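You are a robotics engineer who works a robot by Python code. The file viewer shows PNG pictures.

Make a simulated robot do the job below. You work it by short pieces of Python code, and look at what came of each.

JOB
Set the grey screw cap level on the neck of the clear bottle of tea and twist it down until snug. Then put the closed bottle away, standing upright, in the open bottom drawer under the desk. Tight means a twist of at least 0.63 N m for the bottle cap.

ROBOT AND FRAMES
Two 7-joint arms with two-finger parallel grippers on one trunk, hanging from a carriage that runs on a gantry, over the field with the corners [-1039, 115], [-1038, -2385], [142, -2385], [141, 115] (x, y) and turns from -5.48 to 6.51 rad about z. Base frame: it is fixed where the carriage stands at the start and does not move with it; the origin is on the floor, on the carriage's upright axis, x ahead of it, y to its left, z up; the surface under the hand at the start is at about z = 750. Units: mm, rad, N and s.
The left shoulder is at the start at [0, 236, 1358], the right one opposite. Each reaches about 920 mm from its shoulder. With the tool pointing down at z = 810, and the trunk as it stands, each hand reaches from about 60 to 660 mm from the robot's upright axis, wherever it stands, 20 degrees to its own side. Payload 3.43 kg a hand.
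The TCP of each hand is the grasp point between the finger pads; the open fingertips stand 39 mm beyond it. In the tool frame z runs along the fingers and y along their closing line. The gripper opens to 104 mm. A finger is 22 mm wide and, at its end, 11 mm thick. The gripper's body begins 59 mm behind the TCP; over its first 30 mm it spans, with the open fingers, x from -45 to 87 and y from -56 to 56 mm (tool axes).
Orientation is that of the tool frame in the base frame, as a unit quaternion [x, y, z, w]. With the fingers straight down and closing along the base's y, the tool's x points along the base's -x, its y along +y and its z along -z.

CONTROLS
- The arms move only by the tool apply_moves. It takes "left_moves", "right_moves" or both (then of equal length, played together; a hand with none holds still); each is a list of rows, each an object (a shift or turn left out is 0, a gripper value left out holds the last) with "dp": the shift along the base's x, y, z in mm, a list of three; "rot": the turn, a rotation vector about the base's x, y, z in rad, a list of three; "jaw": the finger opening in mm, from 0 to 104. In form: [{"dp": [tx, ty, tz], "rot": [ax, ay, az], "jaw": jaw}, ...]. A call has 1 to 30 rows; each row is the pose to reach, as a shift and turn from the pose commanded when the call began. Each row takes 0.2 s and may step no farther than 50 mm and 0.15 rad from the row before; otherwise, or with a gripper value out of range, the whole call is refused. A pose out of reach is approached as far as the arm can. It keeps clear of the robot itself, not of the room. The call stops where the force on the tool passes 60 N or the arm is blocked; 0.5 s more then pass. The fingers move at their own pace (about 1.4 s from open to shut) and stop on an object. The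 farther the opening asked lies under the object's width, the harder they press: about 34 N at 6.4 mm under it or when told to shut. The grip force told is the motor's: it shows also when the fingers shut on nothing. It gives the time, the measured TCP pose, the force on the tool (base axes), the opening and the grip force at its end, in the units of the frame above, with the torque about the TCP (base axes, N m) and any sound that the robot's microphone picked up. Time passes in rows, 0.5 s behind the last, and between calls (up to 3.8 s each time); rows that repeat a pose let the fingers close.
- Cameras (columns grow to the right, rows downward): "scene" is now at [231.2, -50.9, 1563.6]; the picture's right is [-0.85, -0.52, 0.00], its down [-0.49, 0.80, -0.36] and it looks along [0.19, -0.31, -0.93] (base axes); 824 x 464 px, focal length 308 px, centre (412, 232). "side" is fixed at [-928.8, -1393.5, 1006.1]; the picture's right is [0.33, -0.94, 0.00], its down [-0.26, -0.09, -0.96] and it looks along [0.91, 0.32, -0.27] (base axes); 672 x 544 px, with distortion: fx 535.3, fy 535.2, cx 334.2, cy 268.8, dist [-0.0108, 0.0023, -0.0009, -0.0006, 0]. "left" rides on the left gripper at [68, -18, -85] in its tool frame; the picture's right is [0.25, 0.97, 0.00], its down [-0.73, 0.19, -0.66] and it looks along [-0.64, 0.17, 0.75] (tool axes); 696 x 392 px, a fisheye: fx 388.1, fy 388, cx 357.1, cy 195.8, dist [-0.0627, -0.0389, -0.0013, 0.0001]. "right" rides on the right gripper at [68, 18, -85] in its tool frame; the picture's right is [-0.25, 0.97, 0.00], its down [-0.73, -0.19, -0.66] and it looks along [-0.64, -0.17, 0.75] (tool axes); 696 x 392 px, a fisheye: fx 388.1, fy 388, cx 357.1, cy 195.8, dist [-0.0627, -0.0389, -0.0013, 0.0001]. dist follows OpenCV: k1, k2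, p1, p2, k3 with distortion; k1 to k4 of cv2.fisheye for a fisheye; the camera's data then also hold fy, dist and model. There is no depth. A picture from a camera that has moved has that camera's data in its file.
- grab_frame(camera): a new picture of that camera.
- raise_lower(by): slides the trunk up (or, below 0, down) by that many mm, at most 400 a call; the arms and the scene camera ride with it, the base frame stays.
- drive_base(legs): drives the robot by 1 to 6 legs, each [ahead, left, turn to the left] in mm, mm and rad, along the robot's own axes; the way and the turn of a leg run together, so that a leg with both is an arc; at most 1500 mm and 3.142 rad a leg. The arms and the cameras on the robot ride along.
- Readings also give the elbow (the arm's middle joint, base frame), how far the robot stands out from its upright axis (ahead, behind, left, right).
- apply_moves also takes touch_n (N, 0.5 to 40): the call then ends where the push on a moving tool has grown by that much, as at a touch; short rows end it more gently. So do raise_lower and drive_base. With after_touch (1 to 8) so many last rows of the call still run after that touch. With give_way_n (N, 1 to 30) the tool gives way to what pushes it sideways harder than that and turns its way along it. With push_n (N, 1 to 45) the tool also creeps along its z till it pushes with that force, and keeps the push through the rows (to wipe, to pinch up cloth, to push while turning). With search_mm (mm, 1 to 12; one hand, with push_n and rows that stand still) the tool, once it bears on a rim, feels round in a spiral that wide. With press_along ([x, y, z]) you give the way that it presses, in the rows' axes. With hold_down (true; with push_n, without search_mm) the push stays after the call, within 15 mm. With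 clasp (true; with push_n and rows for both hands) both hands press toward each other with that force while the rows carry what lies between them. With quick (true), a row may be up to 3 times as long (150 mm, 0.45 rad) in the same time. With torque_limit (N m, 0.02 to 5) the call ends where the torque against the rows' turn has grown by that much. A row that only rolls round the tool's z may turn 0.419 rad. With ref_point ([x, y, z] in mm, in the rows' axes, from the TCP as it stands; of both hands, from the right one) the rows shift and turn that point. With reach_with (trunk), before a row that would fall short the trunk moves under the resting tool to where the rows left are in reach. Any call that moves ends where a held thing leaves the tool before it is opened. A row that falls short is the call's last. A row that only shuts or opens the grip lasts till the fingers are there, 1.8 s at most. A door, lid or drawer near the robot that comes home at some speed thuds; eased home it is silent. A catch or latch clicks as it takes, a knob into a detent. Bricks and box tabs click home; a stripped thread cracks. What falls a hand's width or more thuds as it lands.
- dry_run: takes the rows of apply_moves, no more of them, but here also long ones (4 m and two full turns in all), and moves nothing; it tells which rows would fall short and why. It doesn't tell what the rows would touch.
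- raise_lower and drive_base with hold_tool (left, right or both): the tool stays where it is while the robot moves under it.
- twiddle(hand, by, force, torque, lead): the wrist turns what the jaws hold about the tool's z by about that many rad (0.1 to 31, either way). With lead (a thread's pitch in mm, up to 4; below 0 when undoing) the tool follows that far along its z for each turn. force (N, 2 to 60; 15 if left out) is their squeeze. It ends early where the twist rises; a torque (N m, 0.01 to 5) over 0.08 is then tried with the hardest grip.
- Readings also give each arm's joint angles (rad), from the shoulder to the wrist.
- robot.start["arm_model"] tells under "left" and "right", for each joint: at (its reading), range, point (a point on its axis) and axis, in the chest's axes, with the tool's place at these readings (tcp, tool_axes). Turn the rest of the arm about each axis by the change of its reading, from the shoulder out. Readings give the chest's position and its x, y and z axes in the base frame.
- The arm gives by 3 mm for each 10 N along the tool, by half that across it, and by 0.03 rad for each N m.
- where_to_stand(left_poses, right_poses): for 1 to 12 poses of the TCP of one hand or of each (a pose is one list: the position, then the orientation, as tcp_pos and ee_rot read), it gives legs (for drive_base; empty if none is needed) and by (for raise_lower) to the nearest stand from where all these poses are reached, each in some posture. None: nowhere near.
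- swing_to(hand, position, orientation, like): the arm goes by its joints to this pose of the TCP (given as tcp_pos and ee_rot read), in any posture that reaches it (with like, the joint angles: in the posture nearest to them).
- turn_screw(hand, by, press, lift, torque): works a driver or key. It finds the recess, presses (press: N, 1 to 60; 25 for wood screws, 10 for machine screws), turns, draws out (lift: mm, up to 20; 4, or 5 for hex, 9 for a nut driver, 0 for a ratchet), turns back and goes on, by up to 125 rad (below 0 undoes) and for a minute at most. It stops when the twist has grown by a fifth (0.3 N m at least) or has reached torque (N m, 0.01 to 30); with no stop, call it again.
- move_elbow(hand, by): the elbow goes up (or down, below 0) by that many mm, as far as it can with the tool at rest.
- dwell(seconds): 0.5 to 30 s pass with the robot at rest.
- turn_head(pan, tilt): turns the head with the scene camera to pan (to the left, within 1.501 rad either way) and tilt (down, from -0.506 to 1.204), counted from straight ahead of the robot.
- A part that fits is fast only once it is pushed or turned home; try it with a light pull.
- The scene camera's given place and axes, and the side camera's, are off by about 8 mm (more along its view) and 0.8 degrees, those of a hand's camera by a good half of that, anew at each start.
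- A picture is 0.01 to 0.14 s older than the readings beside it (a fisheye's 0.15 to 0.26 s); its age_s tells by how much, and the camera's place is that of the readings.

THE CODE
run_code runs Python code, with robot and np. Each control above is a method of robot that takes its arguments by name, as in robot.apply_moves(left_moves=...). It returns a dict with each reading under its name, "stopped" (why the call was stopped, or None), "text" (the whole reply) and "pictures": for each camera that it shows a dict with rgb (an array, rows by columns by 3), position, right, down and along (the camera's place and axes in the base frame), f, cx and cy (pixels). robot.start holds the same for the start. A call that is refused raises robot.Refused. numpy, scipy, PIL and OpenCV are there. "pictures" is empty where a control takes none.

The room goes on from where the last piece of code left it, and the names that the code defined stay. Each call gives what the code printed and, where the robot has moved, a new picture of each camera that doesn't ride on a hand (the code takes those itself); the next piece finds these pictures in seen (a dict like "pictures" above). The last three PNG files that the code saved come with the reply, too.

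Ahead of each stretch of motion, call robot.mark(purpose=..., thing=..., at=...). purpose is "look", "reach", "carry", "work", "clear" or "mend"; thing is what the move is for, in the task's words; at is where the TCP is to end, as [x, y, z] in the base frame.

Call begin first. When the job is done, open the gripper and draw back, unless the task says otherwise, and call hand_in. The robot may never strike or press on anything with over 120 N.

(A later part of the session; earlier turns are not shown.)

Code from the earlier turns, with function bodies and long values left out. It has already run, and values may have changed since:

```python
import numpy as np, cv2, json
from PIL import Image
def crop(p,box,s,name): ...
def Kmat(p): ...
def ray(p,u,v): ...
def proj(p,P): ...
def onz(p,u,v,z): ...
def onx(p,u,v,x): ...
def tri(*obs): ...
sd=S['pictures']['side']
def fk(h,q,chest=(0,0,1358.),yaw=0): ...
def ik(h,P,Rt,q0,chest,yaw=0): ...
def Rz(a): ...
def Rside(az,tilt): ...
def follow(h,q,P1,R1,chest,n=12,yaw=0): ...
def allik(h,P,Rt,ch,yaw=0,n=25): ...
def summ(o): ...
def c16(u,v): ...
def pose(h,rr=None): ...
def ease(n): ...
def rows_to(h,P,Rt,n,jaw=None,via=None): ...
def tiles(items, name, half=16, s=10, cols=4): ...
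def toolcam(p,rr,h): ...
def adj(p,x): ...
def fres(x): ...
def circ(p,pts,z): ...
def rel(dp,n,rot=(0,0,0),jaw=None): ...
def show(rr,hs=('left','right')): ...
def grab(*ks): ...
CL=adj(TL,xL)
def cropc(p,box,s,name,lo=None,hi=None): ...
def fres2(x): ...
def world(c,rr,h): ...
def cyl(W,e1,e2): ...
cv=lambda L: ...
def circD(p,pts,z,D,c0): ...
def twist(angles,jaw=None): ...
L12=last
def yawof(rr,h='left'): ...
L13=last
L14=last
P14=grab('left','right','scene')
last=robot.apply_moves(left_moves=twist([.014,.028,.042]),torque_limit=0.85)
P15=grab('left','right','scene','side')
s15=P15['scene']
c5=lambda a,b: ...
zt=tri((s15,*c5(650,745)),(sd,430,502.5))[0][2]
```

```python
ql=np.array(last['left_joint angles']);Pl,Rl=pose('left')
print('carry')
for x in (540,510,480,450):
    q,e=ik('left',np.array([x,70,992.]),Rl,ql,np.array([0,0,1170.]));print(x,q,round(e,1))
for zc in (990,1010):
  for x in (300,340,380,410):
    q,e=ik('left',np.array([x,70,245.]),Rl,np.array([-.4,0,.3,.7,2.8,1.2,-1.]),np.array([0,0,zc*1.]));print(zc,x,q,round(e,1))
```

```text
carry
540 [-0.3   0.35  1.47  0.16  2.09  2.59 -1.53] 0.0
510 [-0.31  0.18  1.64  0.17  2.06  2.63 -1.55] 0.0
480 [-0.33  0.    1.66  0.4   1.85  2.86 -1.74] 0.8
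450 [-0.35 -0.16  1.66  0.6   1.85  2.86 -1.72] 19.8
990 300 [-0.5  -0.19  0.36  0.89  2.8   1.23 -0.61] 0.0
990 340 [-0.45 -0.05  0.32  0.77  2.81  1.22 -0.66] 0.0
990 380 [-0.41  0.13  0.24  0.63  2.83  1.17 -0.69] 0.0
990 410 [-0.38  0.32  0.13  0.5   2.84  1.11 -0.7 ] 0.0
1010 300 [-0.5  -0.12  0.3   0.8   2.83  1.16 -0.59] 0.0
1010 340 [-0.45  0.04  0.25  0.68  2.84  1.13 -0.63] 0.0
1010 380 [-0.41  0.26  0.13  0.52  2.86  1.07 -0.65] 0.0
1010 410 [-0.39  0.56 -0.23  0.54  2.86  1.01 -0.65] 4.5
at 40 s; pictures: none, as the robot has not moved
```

```python
Pr,Rr=pose('right')
rr_=rows_to('right',[480,-530,900],Rside(np.radians(14),np.radians(42)),11,jaw=100,via=[470,-410,860])
ll_=[{'dp':[0,0,0]}]*3+rows_to('left',[580,-334,994],Rl,8,via=[Pl[0],Pl[1],996])
dr=robot.dry_run(left_moves=ll_,right_moves=rr_)['text'];print(dr)
if dr.startswith('every'):
    robot.mark(purpose="clear",thing="clear bottle of tea",at=[480,-530,900])
    last=robot.apply_moves(right_moves=[{'jaw':100}]);show(last)
    if last['right_width']>85:
        robot.mark(purpose="carry",thing="closed bottle of tea",at=[580,-334,994])
        last=robot.apply_moves(left_moves=ll_,right_moves=rr_);show(last)
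    L16=last;P16=grab('left','right','scene','side')
    crop(P16['left'],(0,0,696,392),1.6,'left.png');crop(P16['right'],(0,0,696,392),1.6,'right.png')
```

```text
every row is in reach
t 41.2 stopped None
left [631.3, -336.9, 954.0] [0.921, -0.389, 0.002, 0.003] [-0.2, -1.4, -0.5] [0.0, -0.04, -0.01] 48.5 32.8 [-0.298, 0.391, 1.295, 0.23, 2.182, 2.473, -1.468]
right [627.5, -340.4, 826.6] [-0.189, 0.875, 0.09, 0.436] [0.5, -0.5, -0.4] [0.0, 0.01, 0.0] 100.3 0.0 [-0.517, 0.002, 0.347, 1.552, 2.723, 1.155, 2.941]
   right joints allow a turn about the tool's z of: [0.0, -5.934]
   trunk travel left (down, up): [-184.0, 456.0]
   chest position: [72.9, -404.3, 1170.4]
t 43.8 stopped None
left [580.1, -333.3, 994.6] [0.922, -0.388, 0.002, 0.003] [0.0, 0.8, -2.2] [0.02, 0.01, 0.01] 48.5 33.0 [-0.321, 0.18, 1.574, 0.274, 1.962, 2.74, -1.665]
right [480.8, -531.7, 900.5] [-0.122, 0.906, 0.056, 0.402] [0.4, 0.5, 0.1] [0.05, 0.01, 0.0] 100.3 0.1 [-0.248, -0.621, 0.504, 2.258, 2.697, 1.557, 2.674]
   left joints allow a turn about the tool's z of: [1.396, -4.712]
   right joints allow a turn about the tool's z of: [0.349, -5.76]
   trunk travel left (down, up): [-184.0, 456.0]
   chest position: [72.6, -404.0, 1169.4]
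at 44 s; pictures: scene, side, left.png, right.png
```

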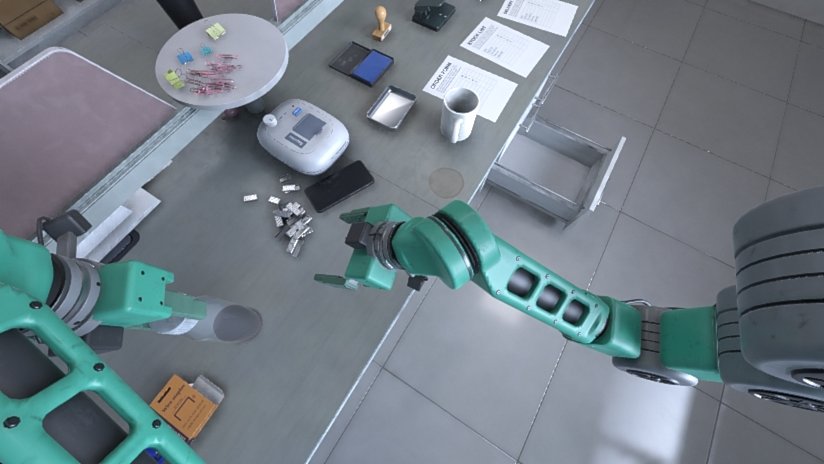

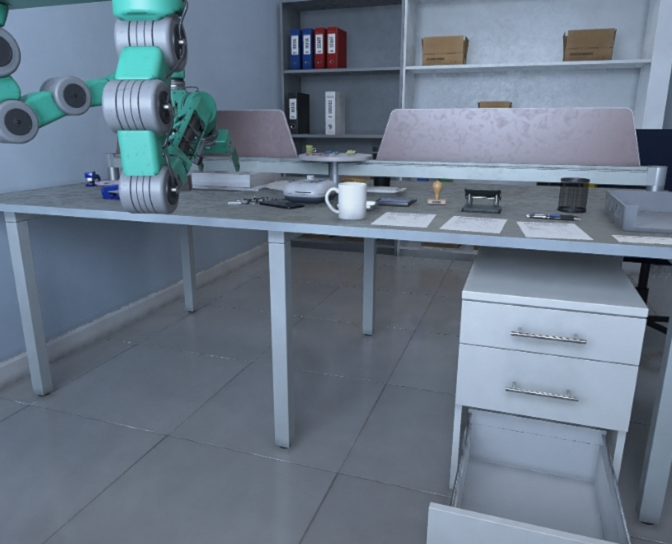

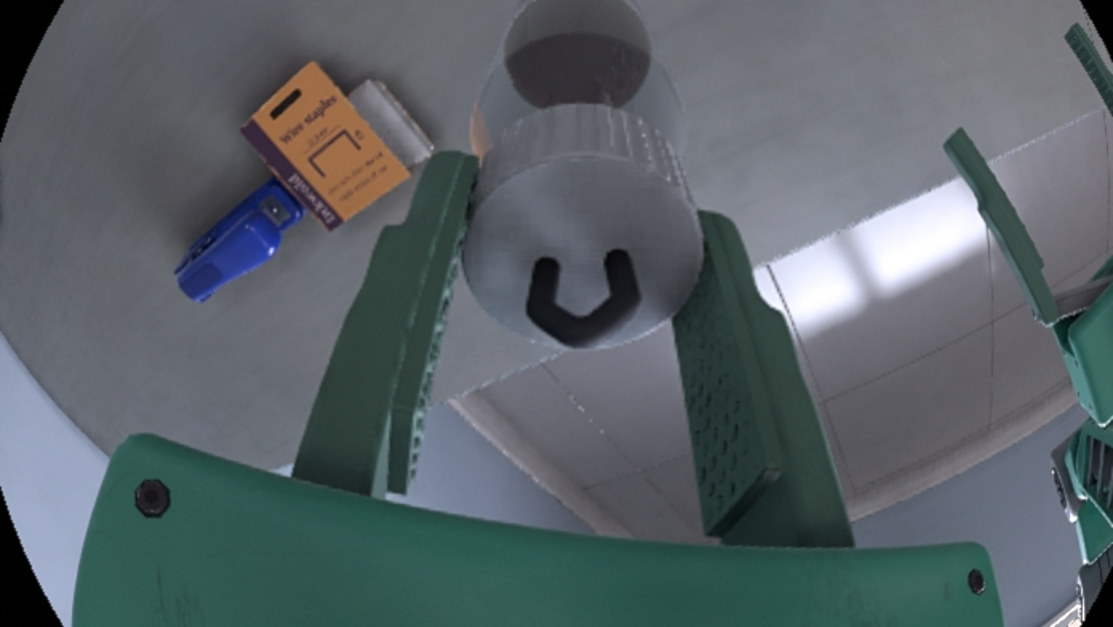

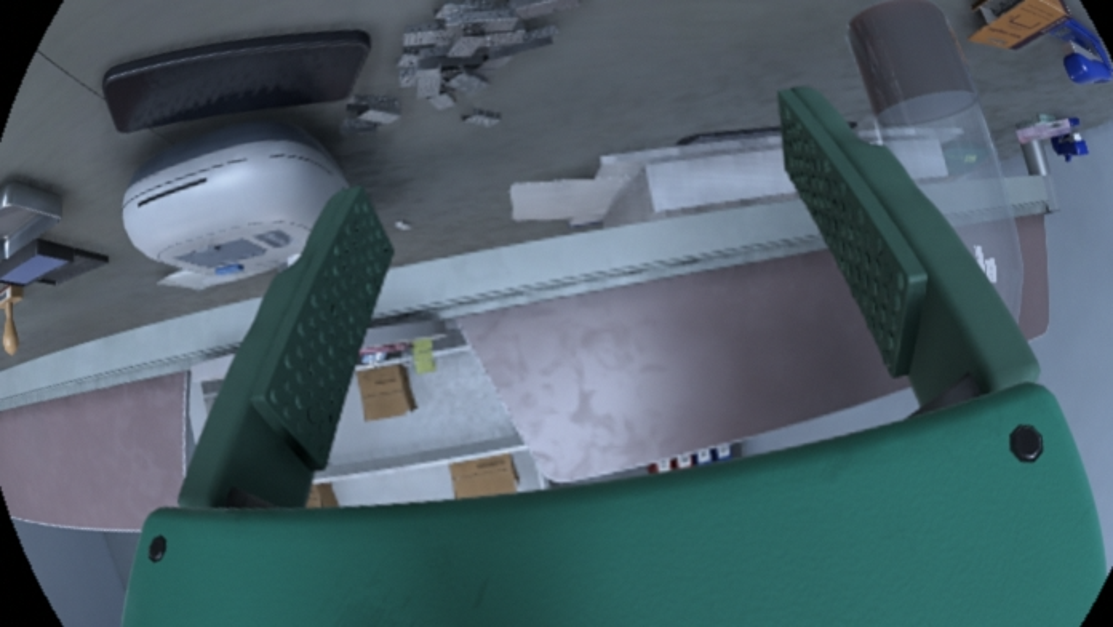

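```python
robot.mark(purpose="carry",thing="closed bottle of tea",at=[155,-1485,255])
last=robot.drive_base(legs=[[-235,-380,0],[-78,-769,0]]);show(last);print(last['robot x, y, heading'],last['stands out'])
L17=last;P17=grab('left','right','scene','side')
crop(P17['left'],(0,0,696,392),1.6,'left.png')
```

```text
t 62.9 stopped None
left [280.8, -1466.0, 994.6] [0.921, -0.39, 0.0, 0.001] [0.1, 0.6, -2.1] [-0.04, -0.03, 0.01] 48.5 32.3 [-0.319, 0.18, 1.576, 0.272, 1.962, 2.74, -1.665]
right [180.5, -1663.1, 900.9] [-0.119, 0.906, 0.054, 0.402] [-0.4, -0.3, 0.0] [0.0, 0.01, -0.02] 100.3 0.1 [-0.25, -0.621, 0.504, 2.257, 2.695, 1.557, 2.676]
   trunk travel left (down, up): [-182.0, 458.0]
   chest position: [-226.7, -1533.7, 1169.7]
[-227.5, -1536.4, -0.0] [595.0, 175.0, 326.0, 327.0]
at 63 s; pictures: scene, side, left.png
```

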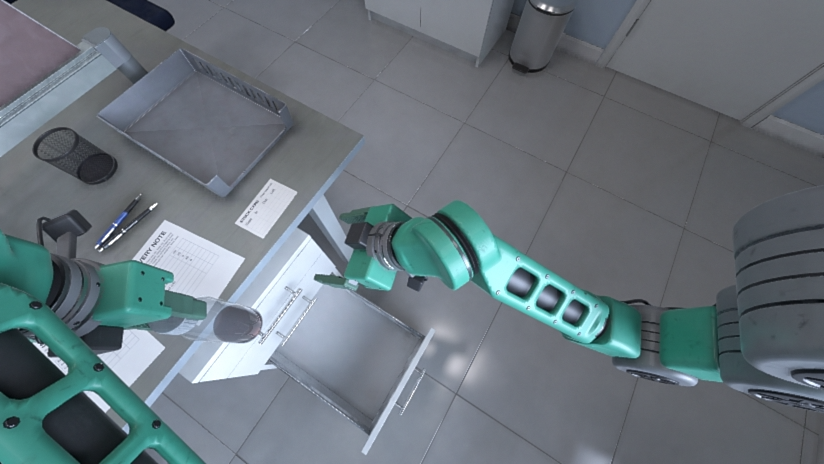

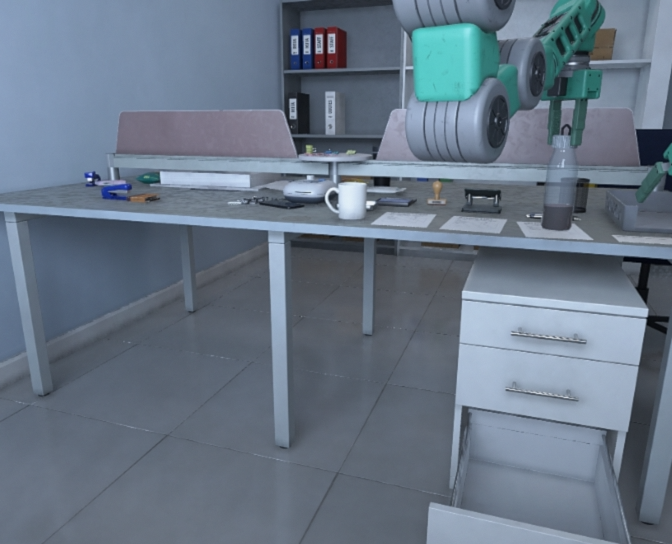

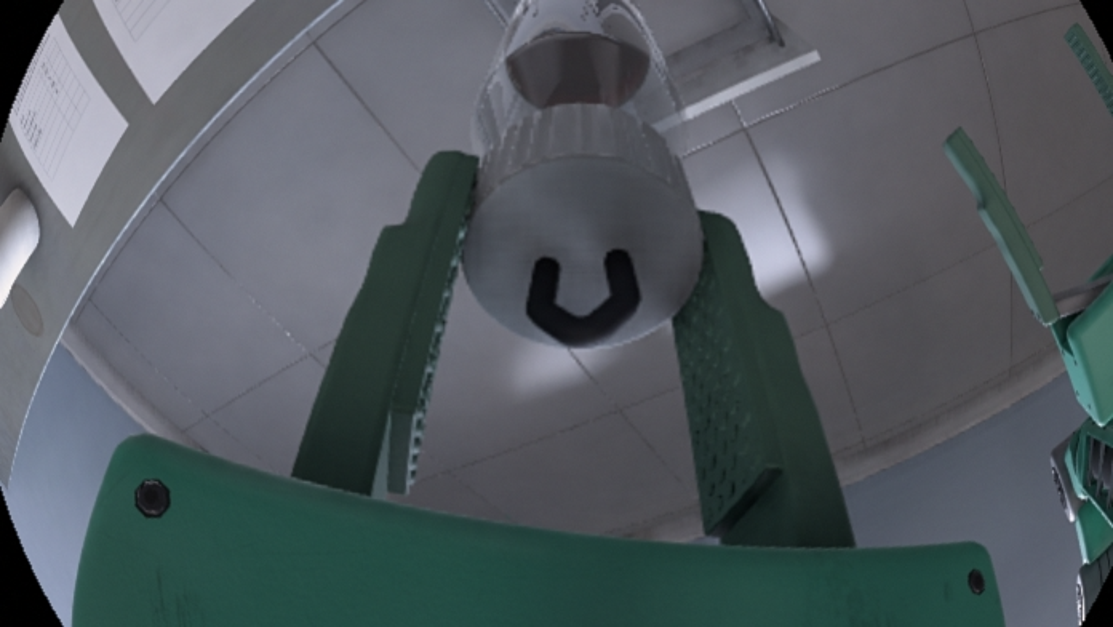

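```python
s17=P17['scene']
print('desk edge',onz(s17,362,137,749),onz(s17,146,402,749))
print('front',onz(s17,362,452,268),onz(s17,431,329,268))
print('handles',onz(s17,259,342,509),onz(s17,300,290,509))
crop(s17,(230,250,460,464),4.5,'a.png');crop(P17['side'],(510,90,620,240),7,'b.png')
```

```text
desk edge [  368.26 -1944.4    749.  ] [  367.03 -1265.1    749.  ]
front [  -14.92 -1266.74   268.  ] [  -14.16 -1682.28   268.  ]
handles [  361.86 -1395.02   509.  ] [  356.6  -1559.68   509.  ]
at 63 s; pictures: a.png, b.png
```

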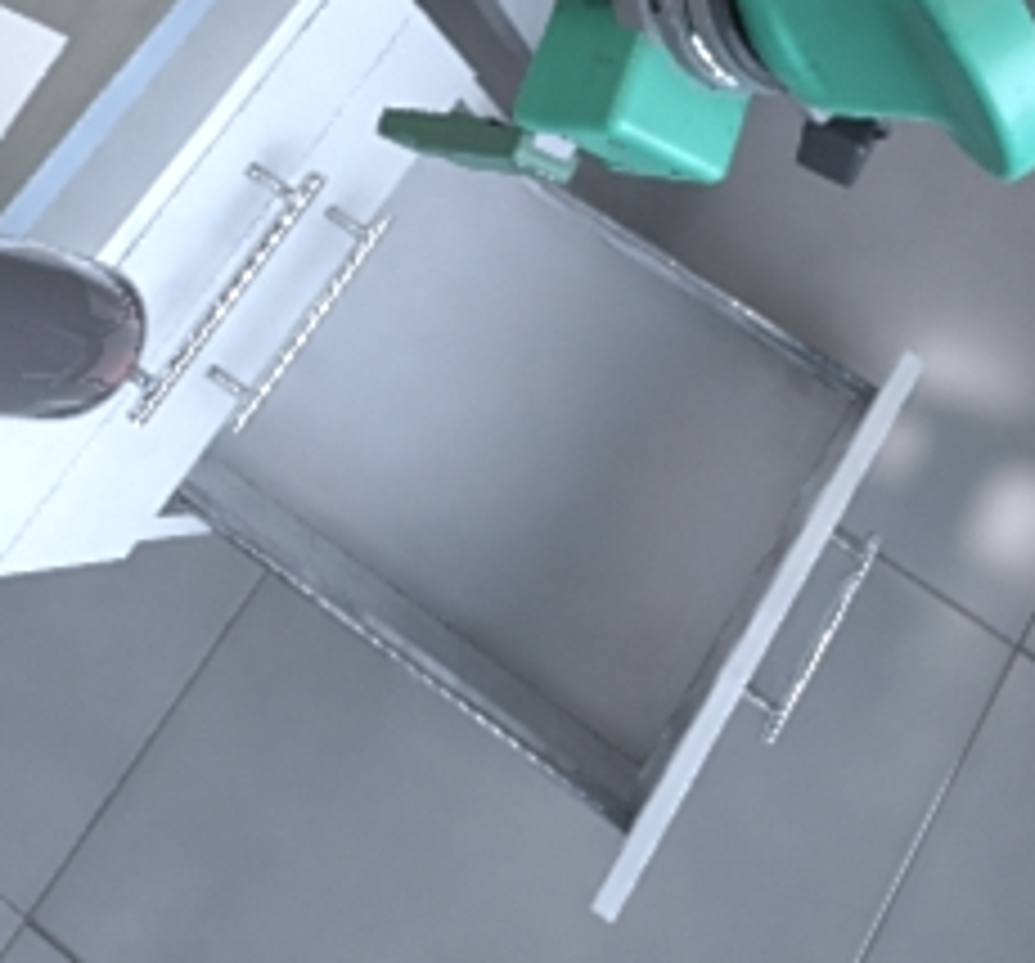

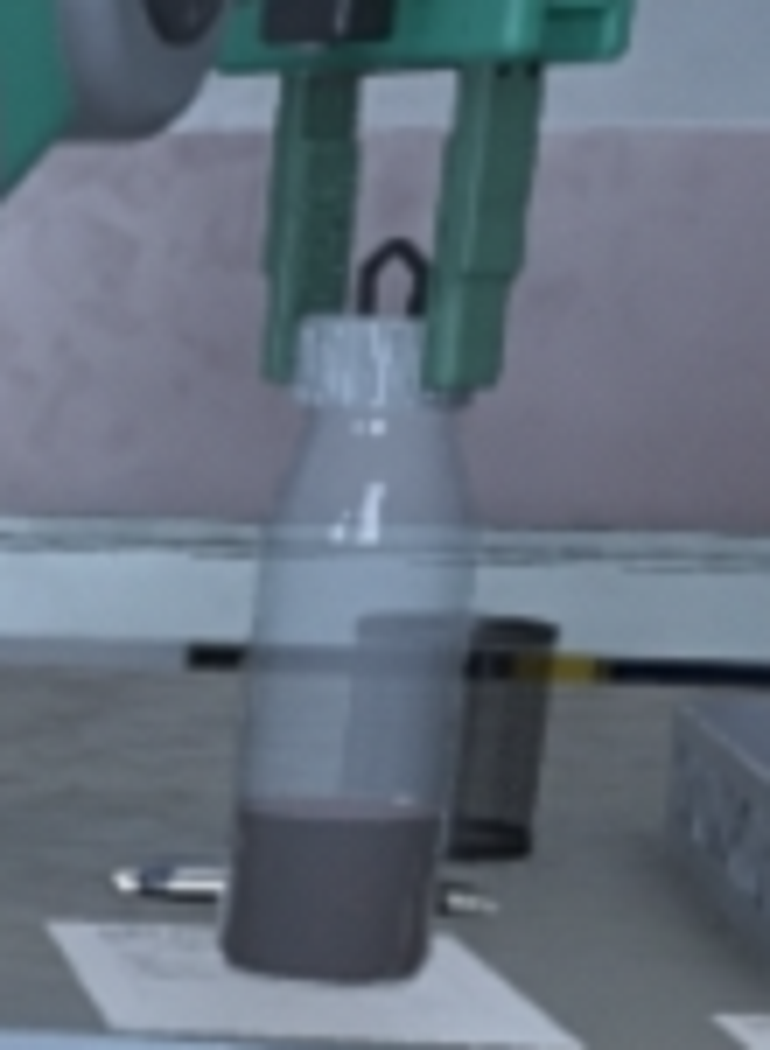

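```python
robot.mark(purpose="carry",thing="closed bottle of tea",at=[158,-1464,255])
last=robot.raise_lower(by=-176);show(last)
if last['stopped'] is None:
    Pl,Rl=pose('left')
    rows=rows_to('left',[158,-1464,315],Rl,20,via=[158,-1464,640])
    ext=[{'dp':(np.array([158,-1464,z])-Pl).tolist()} for z in (280,255,235)]
    dr=robot.dry_run(left_moves=rows+ext)['text'];print(dr)
    if dr.startswith('every'):
        last=robot.apply_moves(left_moves=rows);show(last)
L18=last;P18=grab('left','right','scene','side')
crop(P18['left'],(0,0,696,392),1.6,'left.png');crop(P18['side'],(420,330,650,544),4.5,'b.png')
```

```text
t 65.8 stopped None
left [281.7, -1467.0, 819.0] [0.921, -0.39, 0.0, 0.002] [1.1, 0.2, -1.3] [0.04, 0.0, 0.0] 48.5 32.2 [-0.319, 0.178, 1.574, 0.276, 1.958, 2.744, -1.67]
right [179.7, -1663.8, 725.2] [-0.119, 0.907, 0.055, 0.4] [0.4, 0.2, -0.1] [-0.03, -0.02, 0.0] 100.3 0.0 [-0.251, -0.616, 0.494, 2.264, 2.693, 1.557, 2.676]
   trunk travel left (down, up): [-6.0, 634.0]
   chest position: [-227.4, -1534.8, 994.1]
every row is in reach
t 70.2 stopped None
left [157.8, -1463.3, 313.9] [0.921, -0.39, 0.001, 0.002] [-0.1, 0.3, -1.7] [0.04, -0.01, 0.02] 48.5 31.9 [-0.405, -0.143, 0.6, 0.738, 2.742, 1.414, -0.803]
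right [180.0, -1663.9, 725.0] [-0.118, 0.907, 0.054, 0.401] [-0.6, -0.1, -0.2] [0.0, -0.01, -0.01] 100.3 0.0 [-0.251, -0.628, 0.522, 2.253, 2.69, 1.566, 2.672]
   left joints allow a turn about the tool's z of: [2.269, -3.84]
   trunk travel left (down, up): [-6.0, 634.0]
   chest position: [-226.8, -1535.1, 990.3]
at 70 s; pictures: scene, side, left.png, b.png
```

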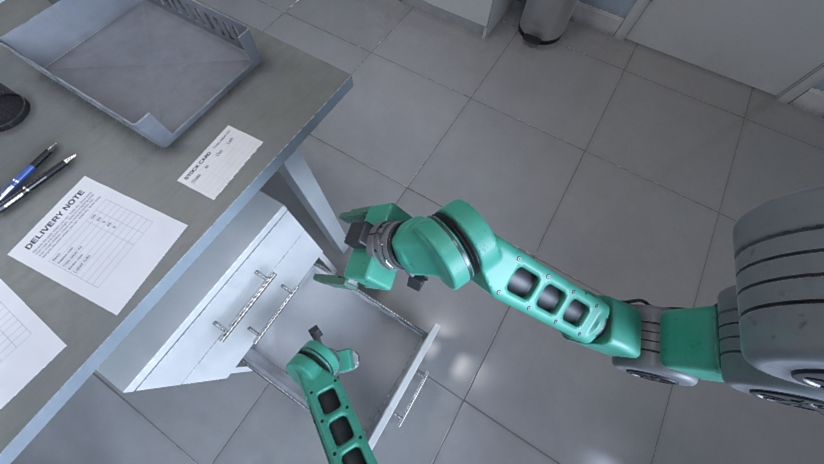

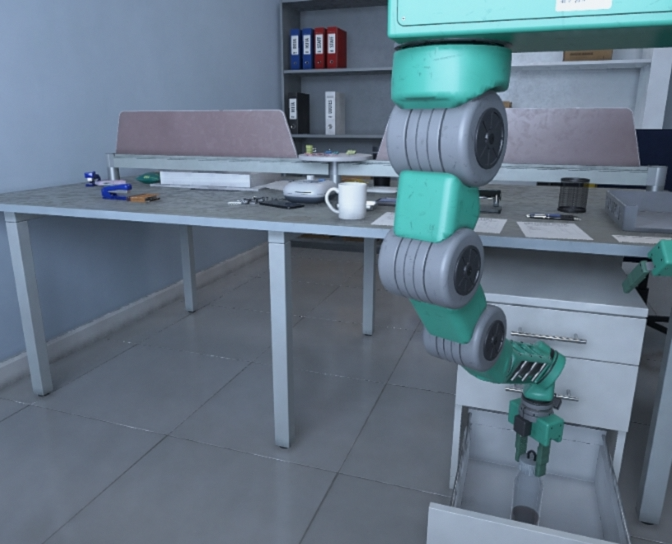

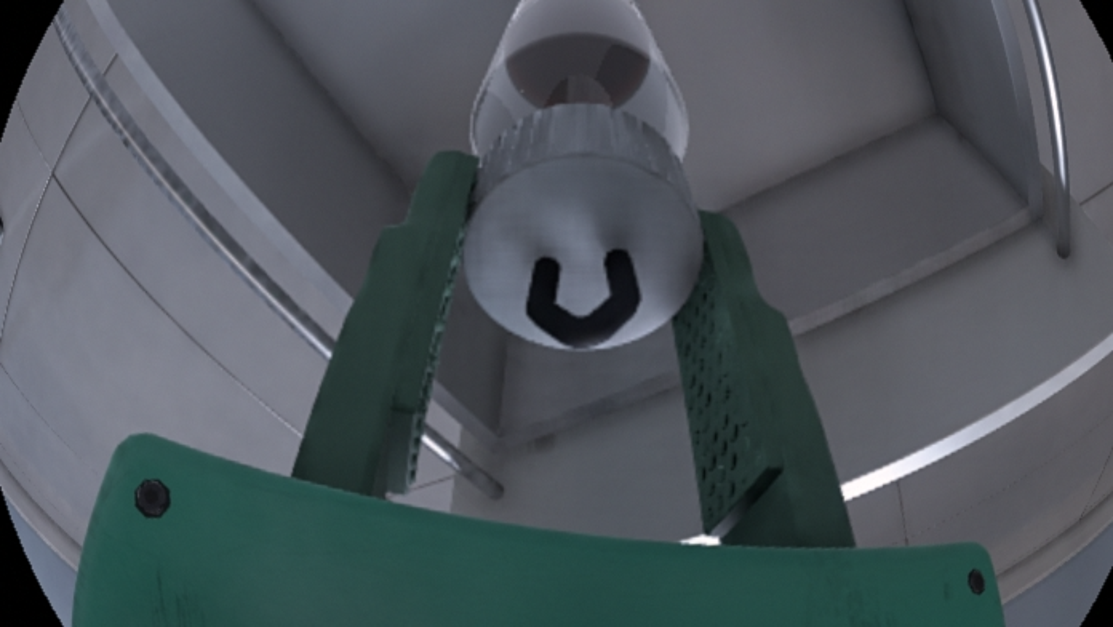

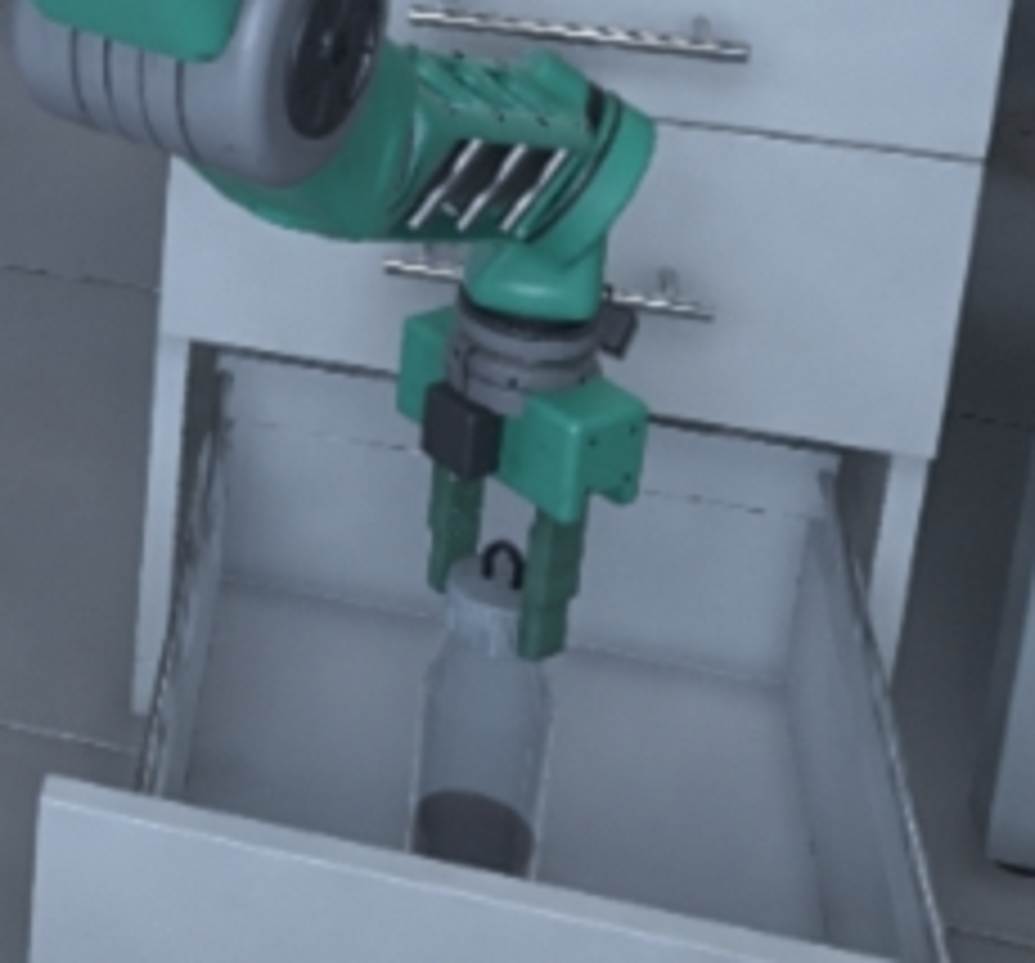

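```python
print('floor corner',tri((world(CL,last,'left'),*c16(937,116)),(s15,*c5(655,540))))
rows=[{'dp':[0,0,-float(z)]} for z in np.r_[np.arange(5,41,5),np.arange(43,86,3)]]
last=robot.apply_moves(left_moves=rows,touch_n=3.5);show(last,['left'])
L19=last;P19=grab('left','side')
crop(P19['left'],(0,0,696,392),1.6,'left.png');crop(P19['side'],(420,330,650,544),4.5,'b.png')
```

```text
floor corner (array([    0.3 , -1645.67,    69.17]), [2.3309246772793526, 2.3309246772796435])
t 72.6 stopped stopped in row 9 (left hand): the force on the tool changed by as much as was asked; the commanded pose now lies on the row's line, as far along as the tool got
left [156.2, -1465.7, 279.2] [0.921, -0.39, 0.0, 0.002] [0.4, 0.2, -2.1] [0.0, 0.04, 0.02] 48.5 32.1 [-0.407, -0.023, 0.48, 0.635, 2.787, 1.285, -0.756]
   left joints allow a turn about the tool's z of: [2.269, -3.665]
   trunk travel left (down, up): [-3.0, 637.0]
   chest position: [-226.9, -1535.0, 990.2]
   stopped in row 9 (left hand): the force on the tool changed by as much as was asked; the commanded pose now lies on the row's line, as far along as the tool got
at 73 s; pictures: scene, side, left.png, b.png
```

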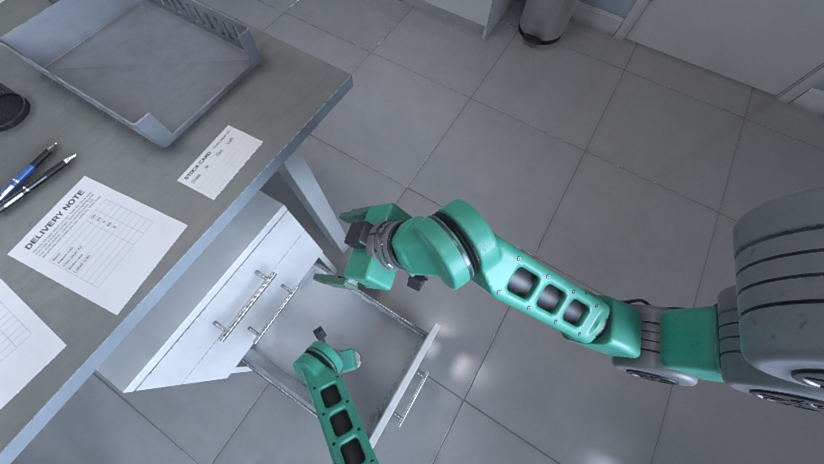

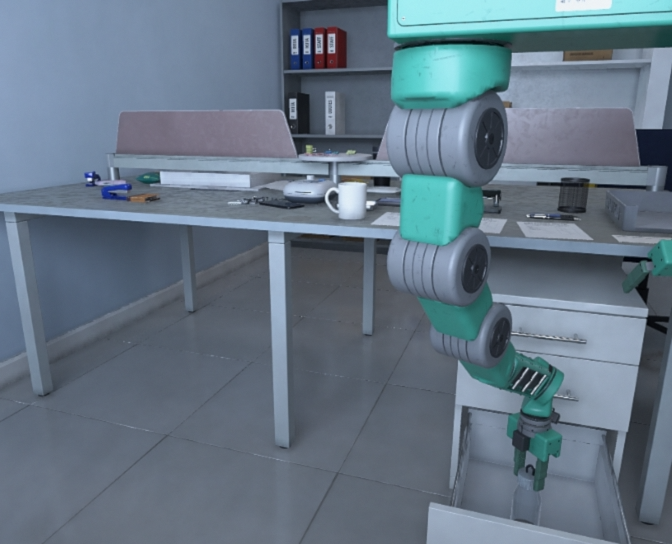

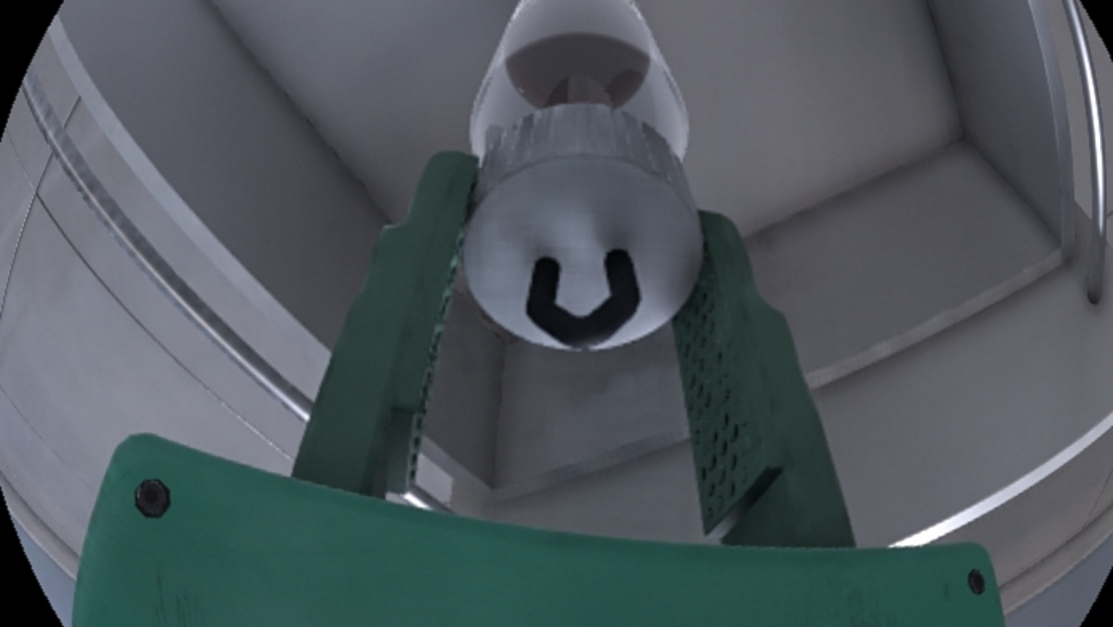

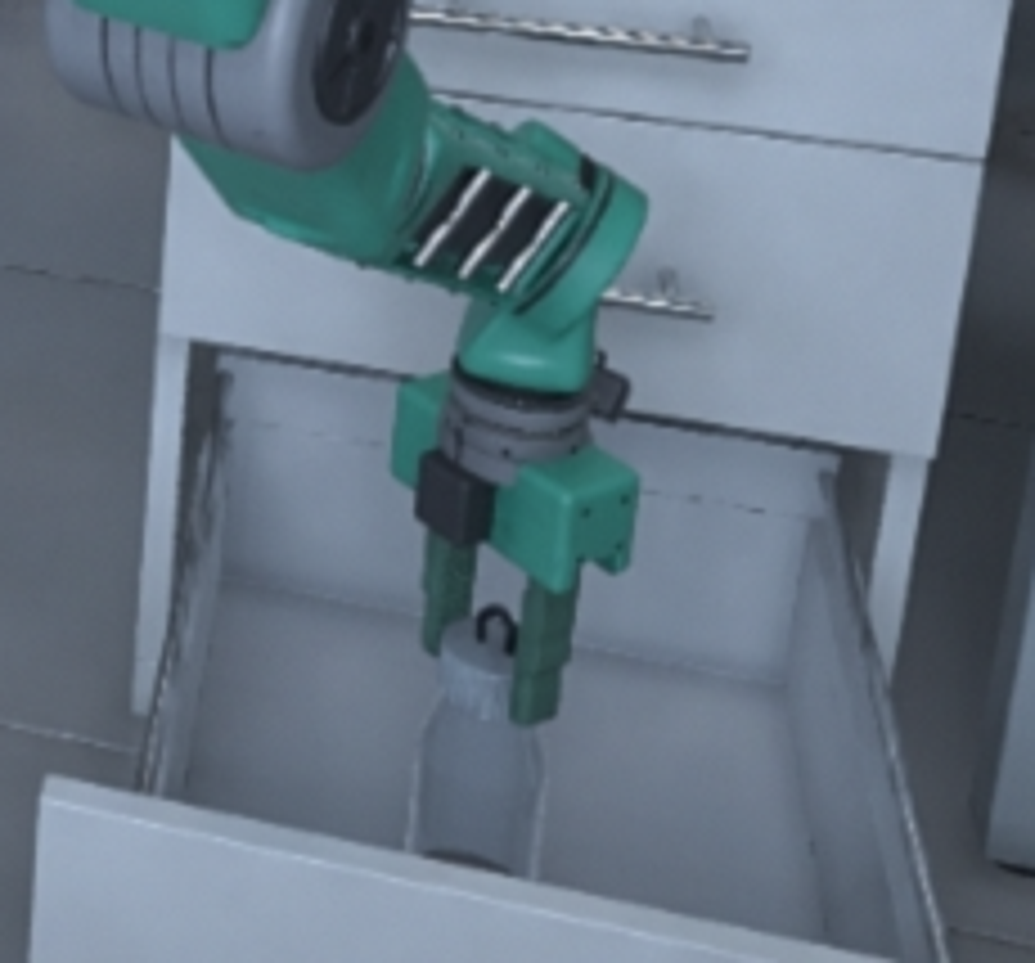

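```python
last=robot.apply_moves(left_moves=[{'dp':[0,0,-1.0]}]);show(last,['left'])
if last['left_contact_force'][2]>-0.9:
    Pl,Rl=pose('left')
    robot.mark(purpose="clear",thing="closed bottle of tea",at=(Pl+[0,20,230]).tolist())
    last=robot.apply_moves(left_moves=[{'jaw':80}]);show(last,['left'])
    if last['left_width']>72:
        last=robot.apply_moves(left_moves=rows_to('left',Pl+[0,20,230],Rl,8,via=Pl+[0,0,130]));show(last,['left'])
P20=grab('left','side','scene')
crop(P20['left'],(0,0,696,392),1.6,'left.png');crop(P20['side'],(420,330,650,544),4.5,'b.png');crop(P20['scene'],(230,250,460,464),4.5,'a.png')
```

```text
t 73.1 stopped None
left [156.3, -1465.8, 279.1] [0.921, -0.39, 0.0, 0.002] [-0.4, -0.3, -1.1] [0.05, 0.03, -0.01] 48.5 32.3 [-0.407, -0.021, 0.478, 0.634, 2.787, 1.285, -0.756]
   left joints allow a turn about the tool's z of: [2.269, -3.665]
   trunk travel left (down, up): [-3.0, 637.0]
   chest position: [-226.9, -1535.0, 990.3]
at 73 s; pictures: scene, side, left.png, b.png, a.png
```

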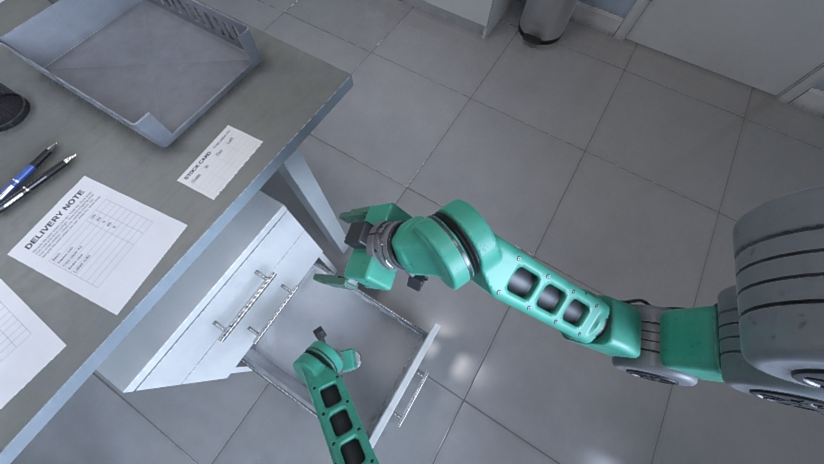

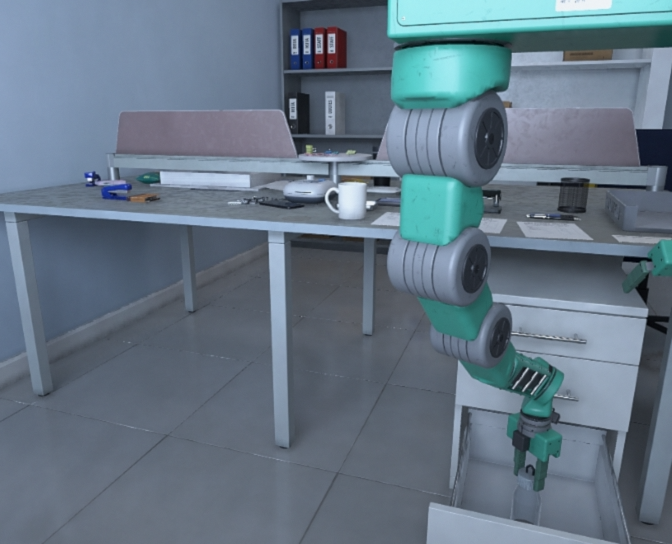

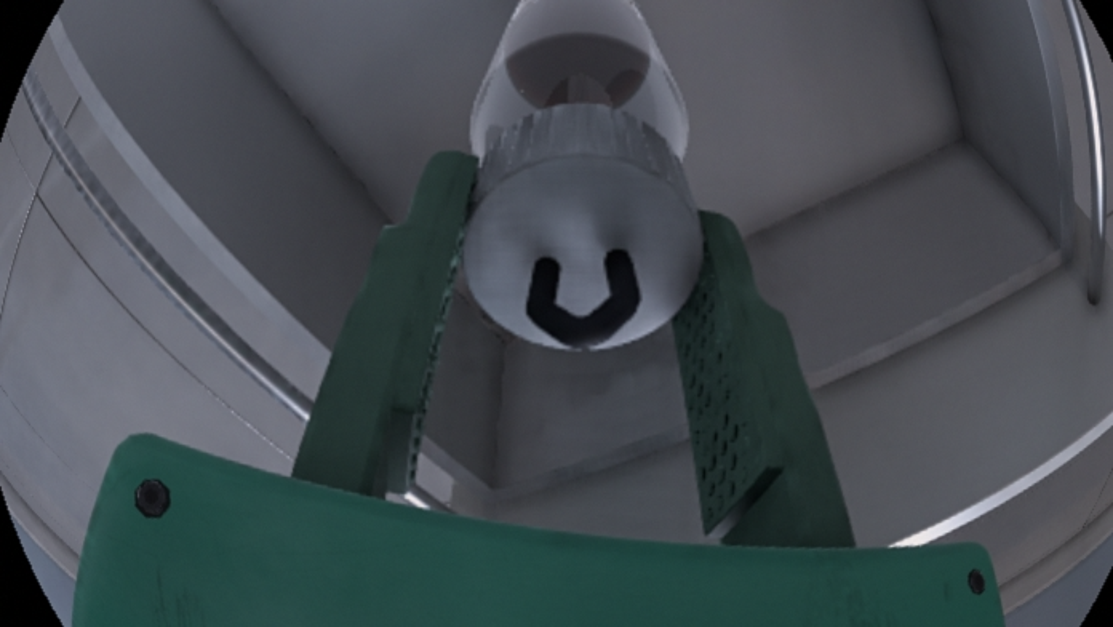

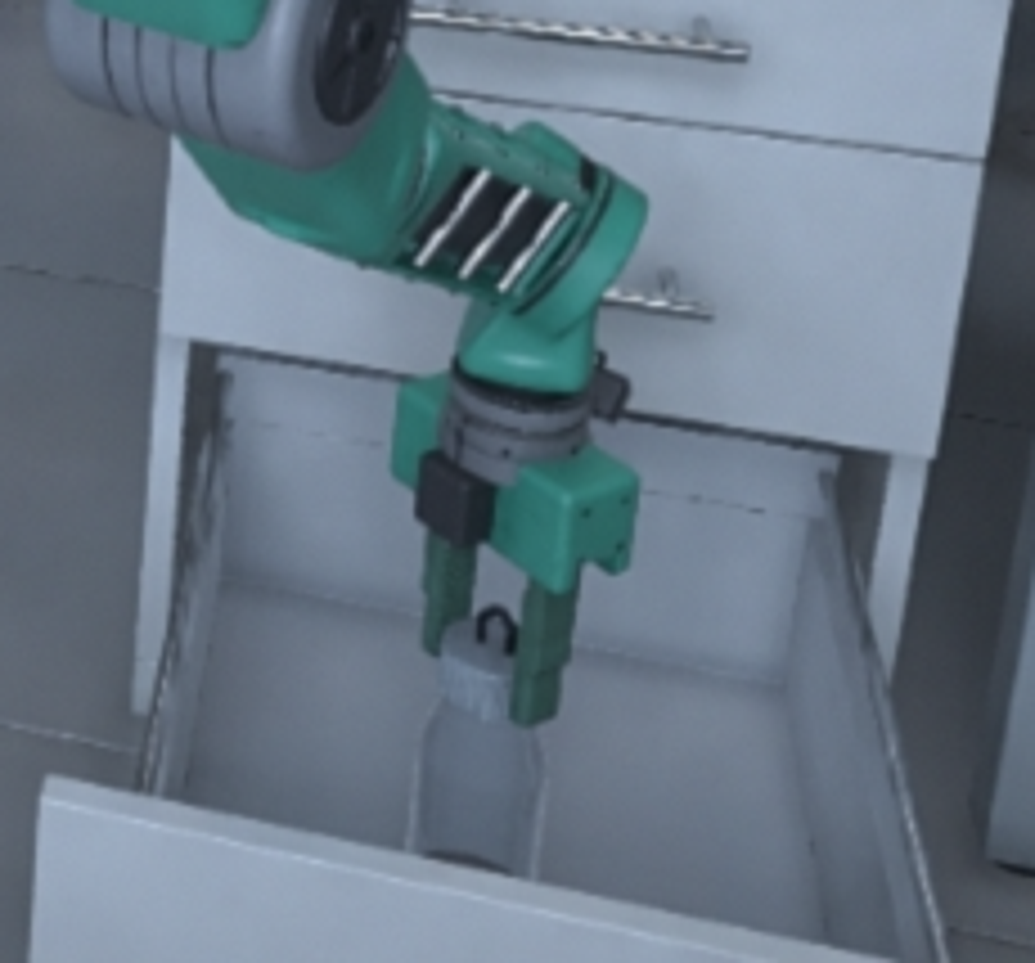

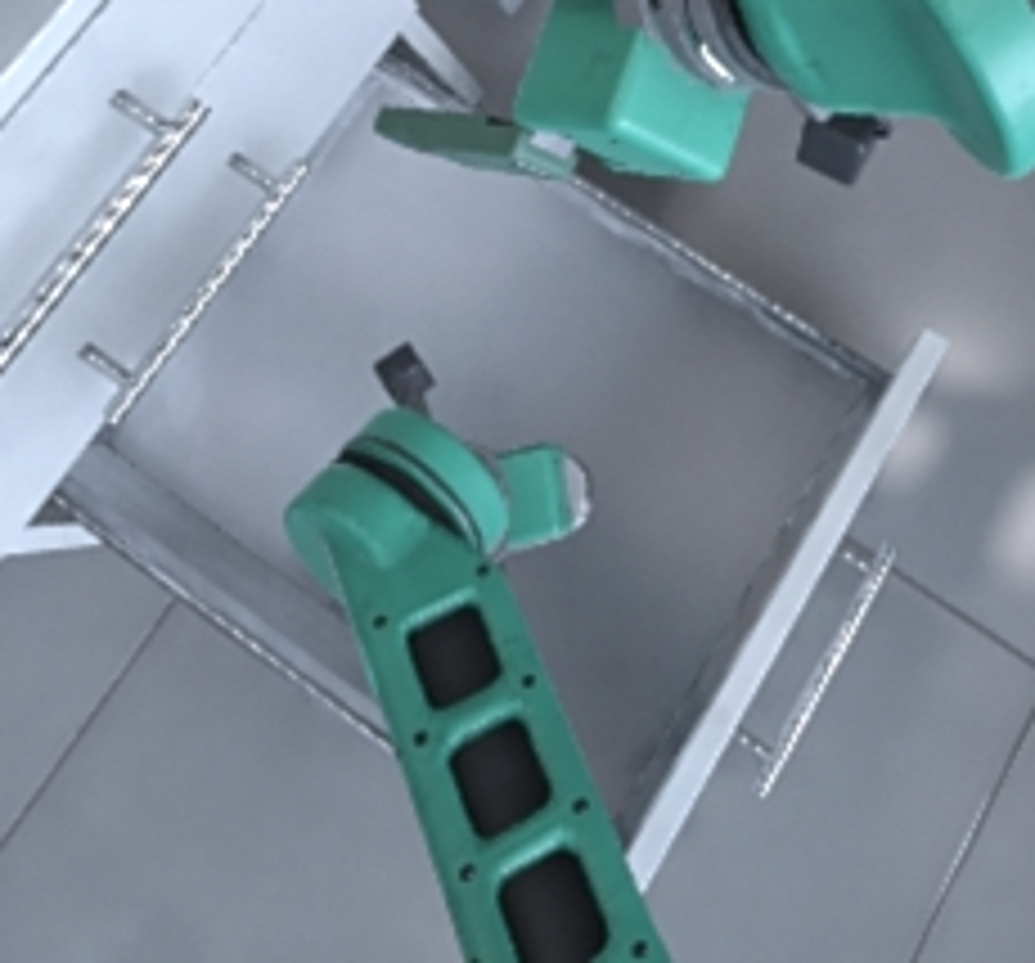

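```python
Pl,Rl=pose('left')
robot.mark(purpose="clear",thing="closed bottle of tea",at=(Pl+[0,0,230]).tolist())
last=robot.apply_moves(left_moves=[{'jaw':80}]);show(last,['left'])
if last['left_width']>72:
    last=robot.apply_moves(left_moves=rel([0,0,230],8));show(last)
P21=grab('left','side','scene')
crop(P21['left'],(0,0,696,392),1.6,'left.png');crop(P21['side'],(420,330,650,544),4.5,'b.png')
a=np.array(sd['rgb'])[140:260];b=np.array(P17['side']['rgb'])[140:260];c=np.array(P21['side']['rgb'])[140:260]
Image.fromarray(np.vstack([a,b,c]).astype(np.uint8)).resize((1344,720),Image.BICUBIC).save('a.png')
```

```text
t 74.0 stopped None
left [157.2, -1465.2, 277.7] [0.921, -0.39, 0.0, 0.002] [1.0, 0.1, 0.4] [0.02, -0.01, 0.04] 79.3 0.1 [-0.407, -0.017, 0.475, 0.63, 2.789, 1.281, -0.754]
   left joints allow a turn about the tool's z of: [2.269, -3.665]
   trunk travel left (down, up): [-3.0, 637.0]
   chest position: [-226.7, -1535.0, 990.3]
t 76.1 stopped None
left [159.3, -1463.3, 508.1] [0.921, -0.39, 0.001, 0.002] [-0.9, -0.4, 1.6] [0.01, 0.03, 0.01] 79.3 0.0 [-0.401, -0.485, 1.03, 1.11, 2.468, 2.03, -1.079]
right [180.1, -1663.8, 725.0] [-0.119, 0.907, 0.055, 0.401] [-0.3, -0.5, 0.1] [-0.02, 0.02, 0.01] 100.3 0.0 [-0.251, -0.628, 0.522, 2.253, 2.691, 1.566, 2.672]
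   left joints allow a turn about the tool's z of: [1.92, -4.189]
   trunk travel left (down, up): [-3.0, 637.0]
   chest position: [-226.7, -1535.1, 990.3]
at 76 s; pictures: scene, side, left.png, b.png, a.png
```

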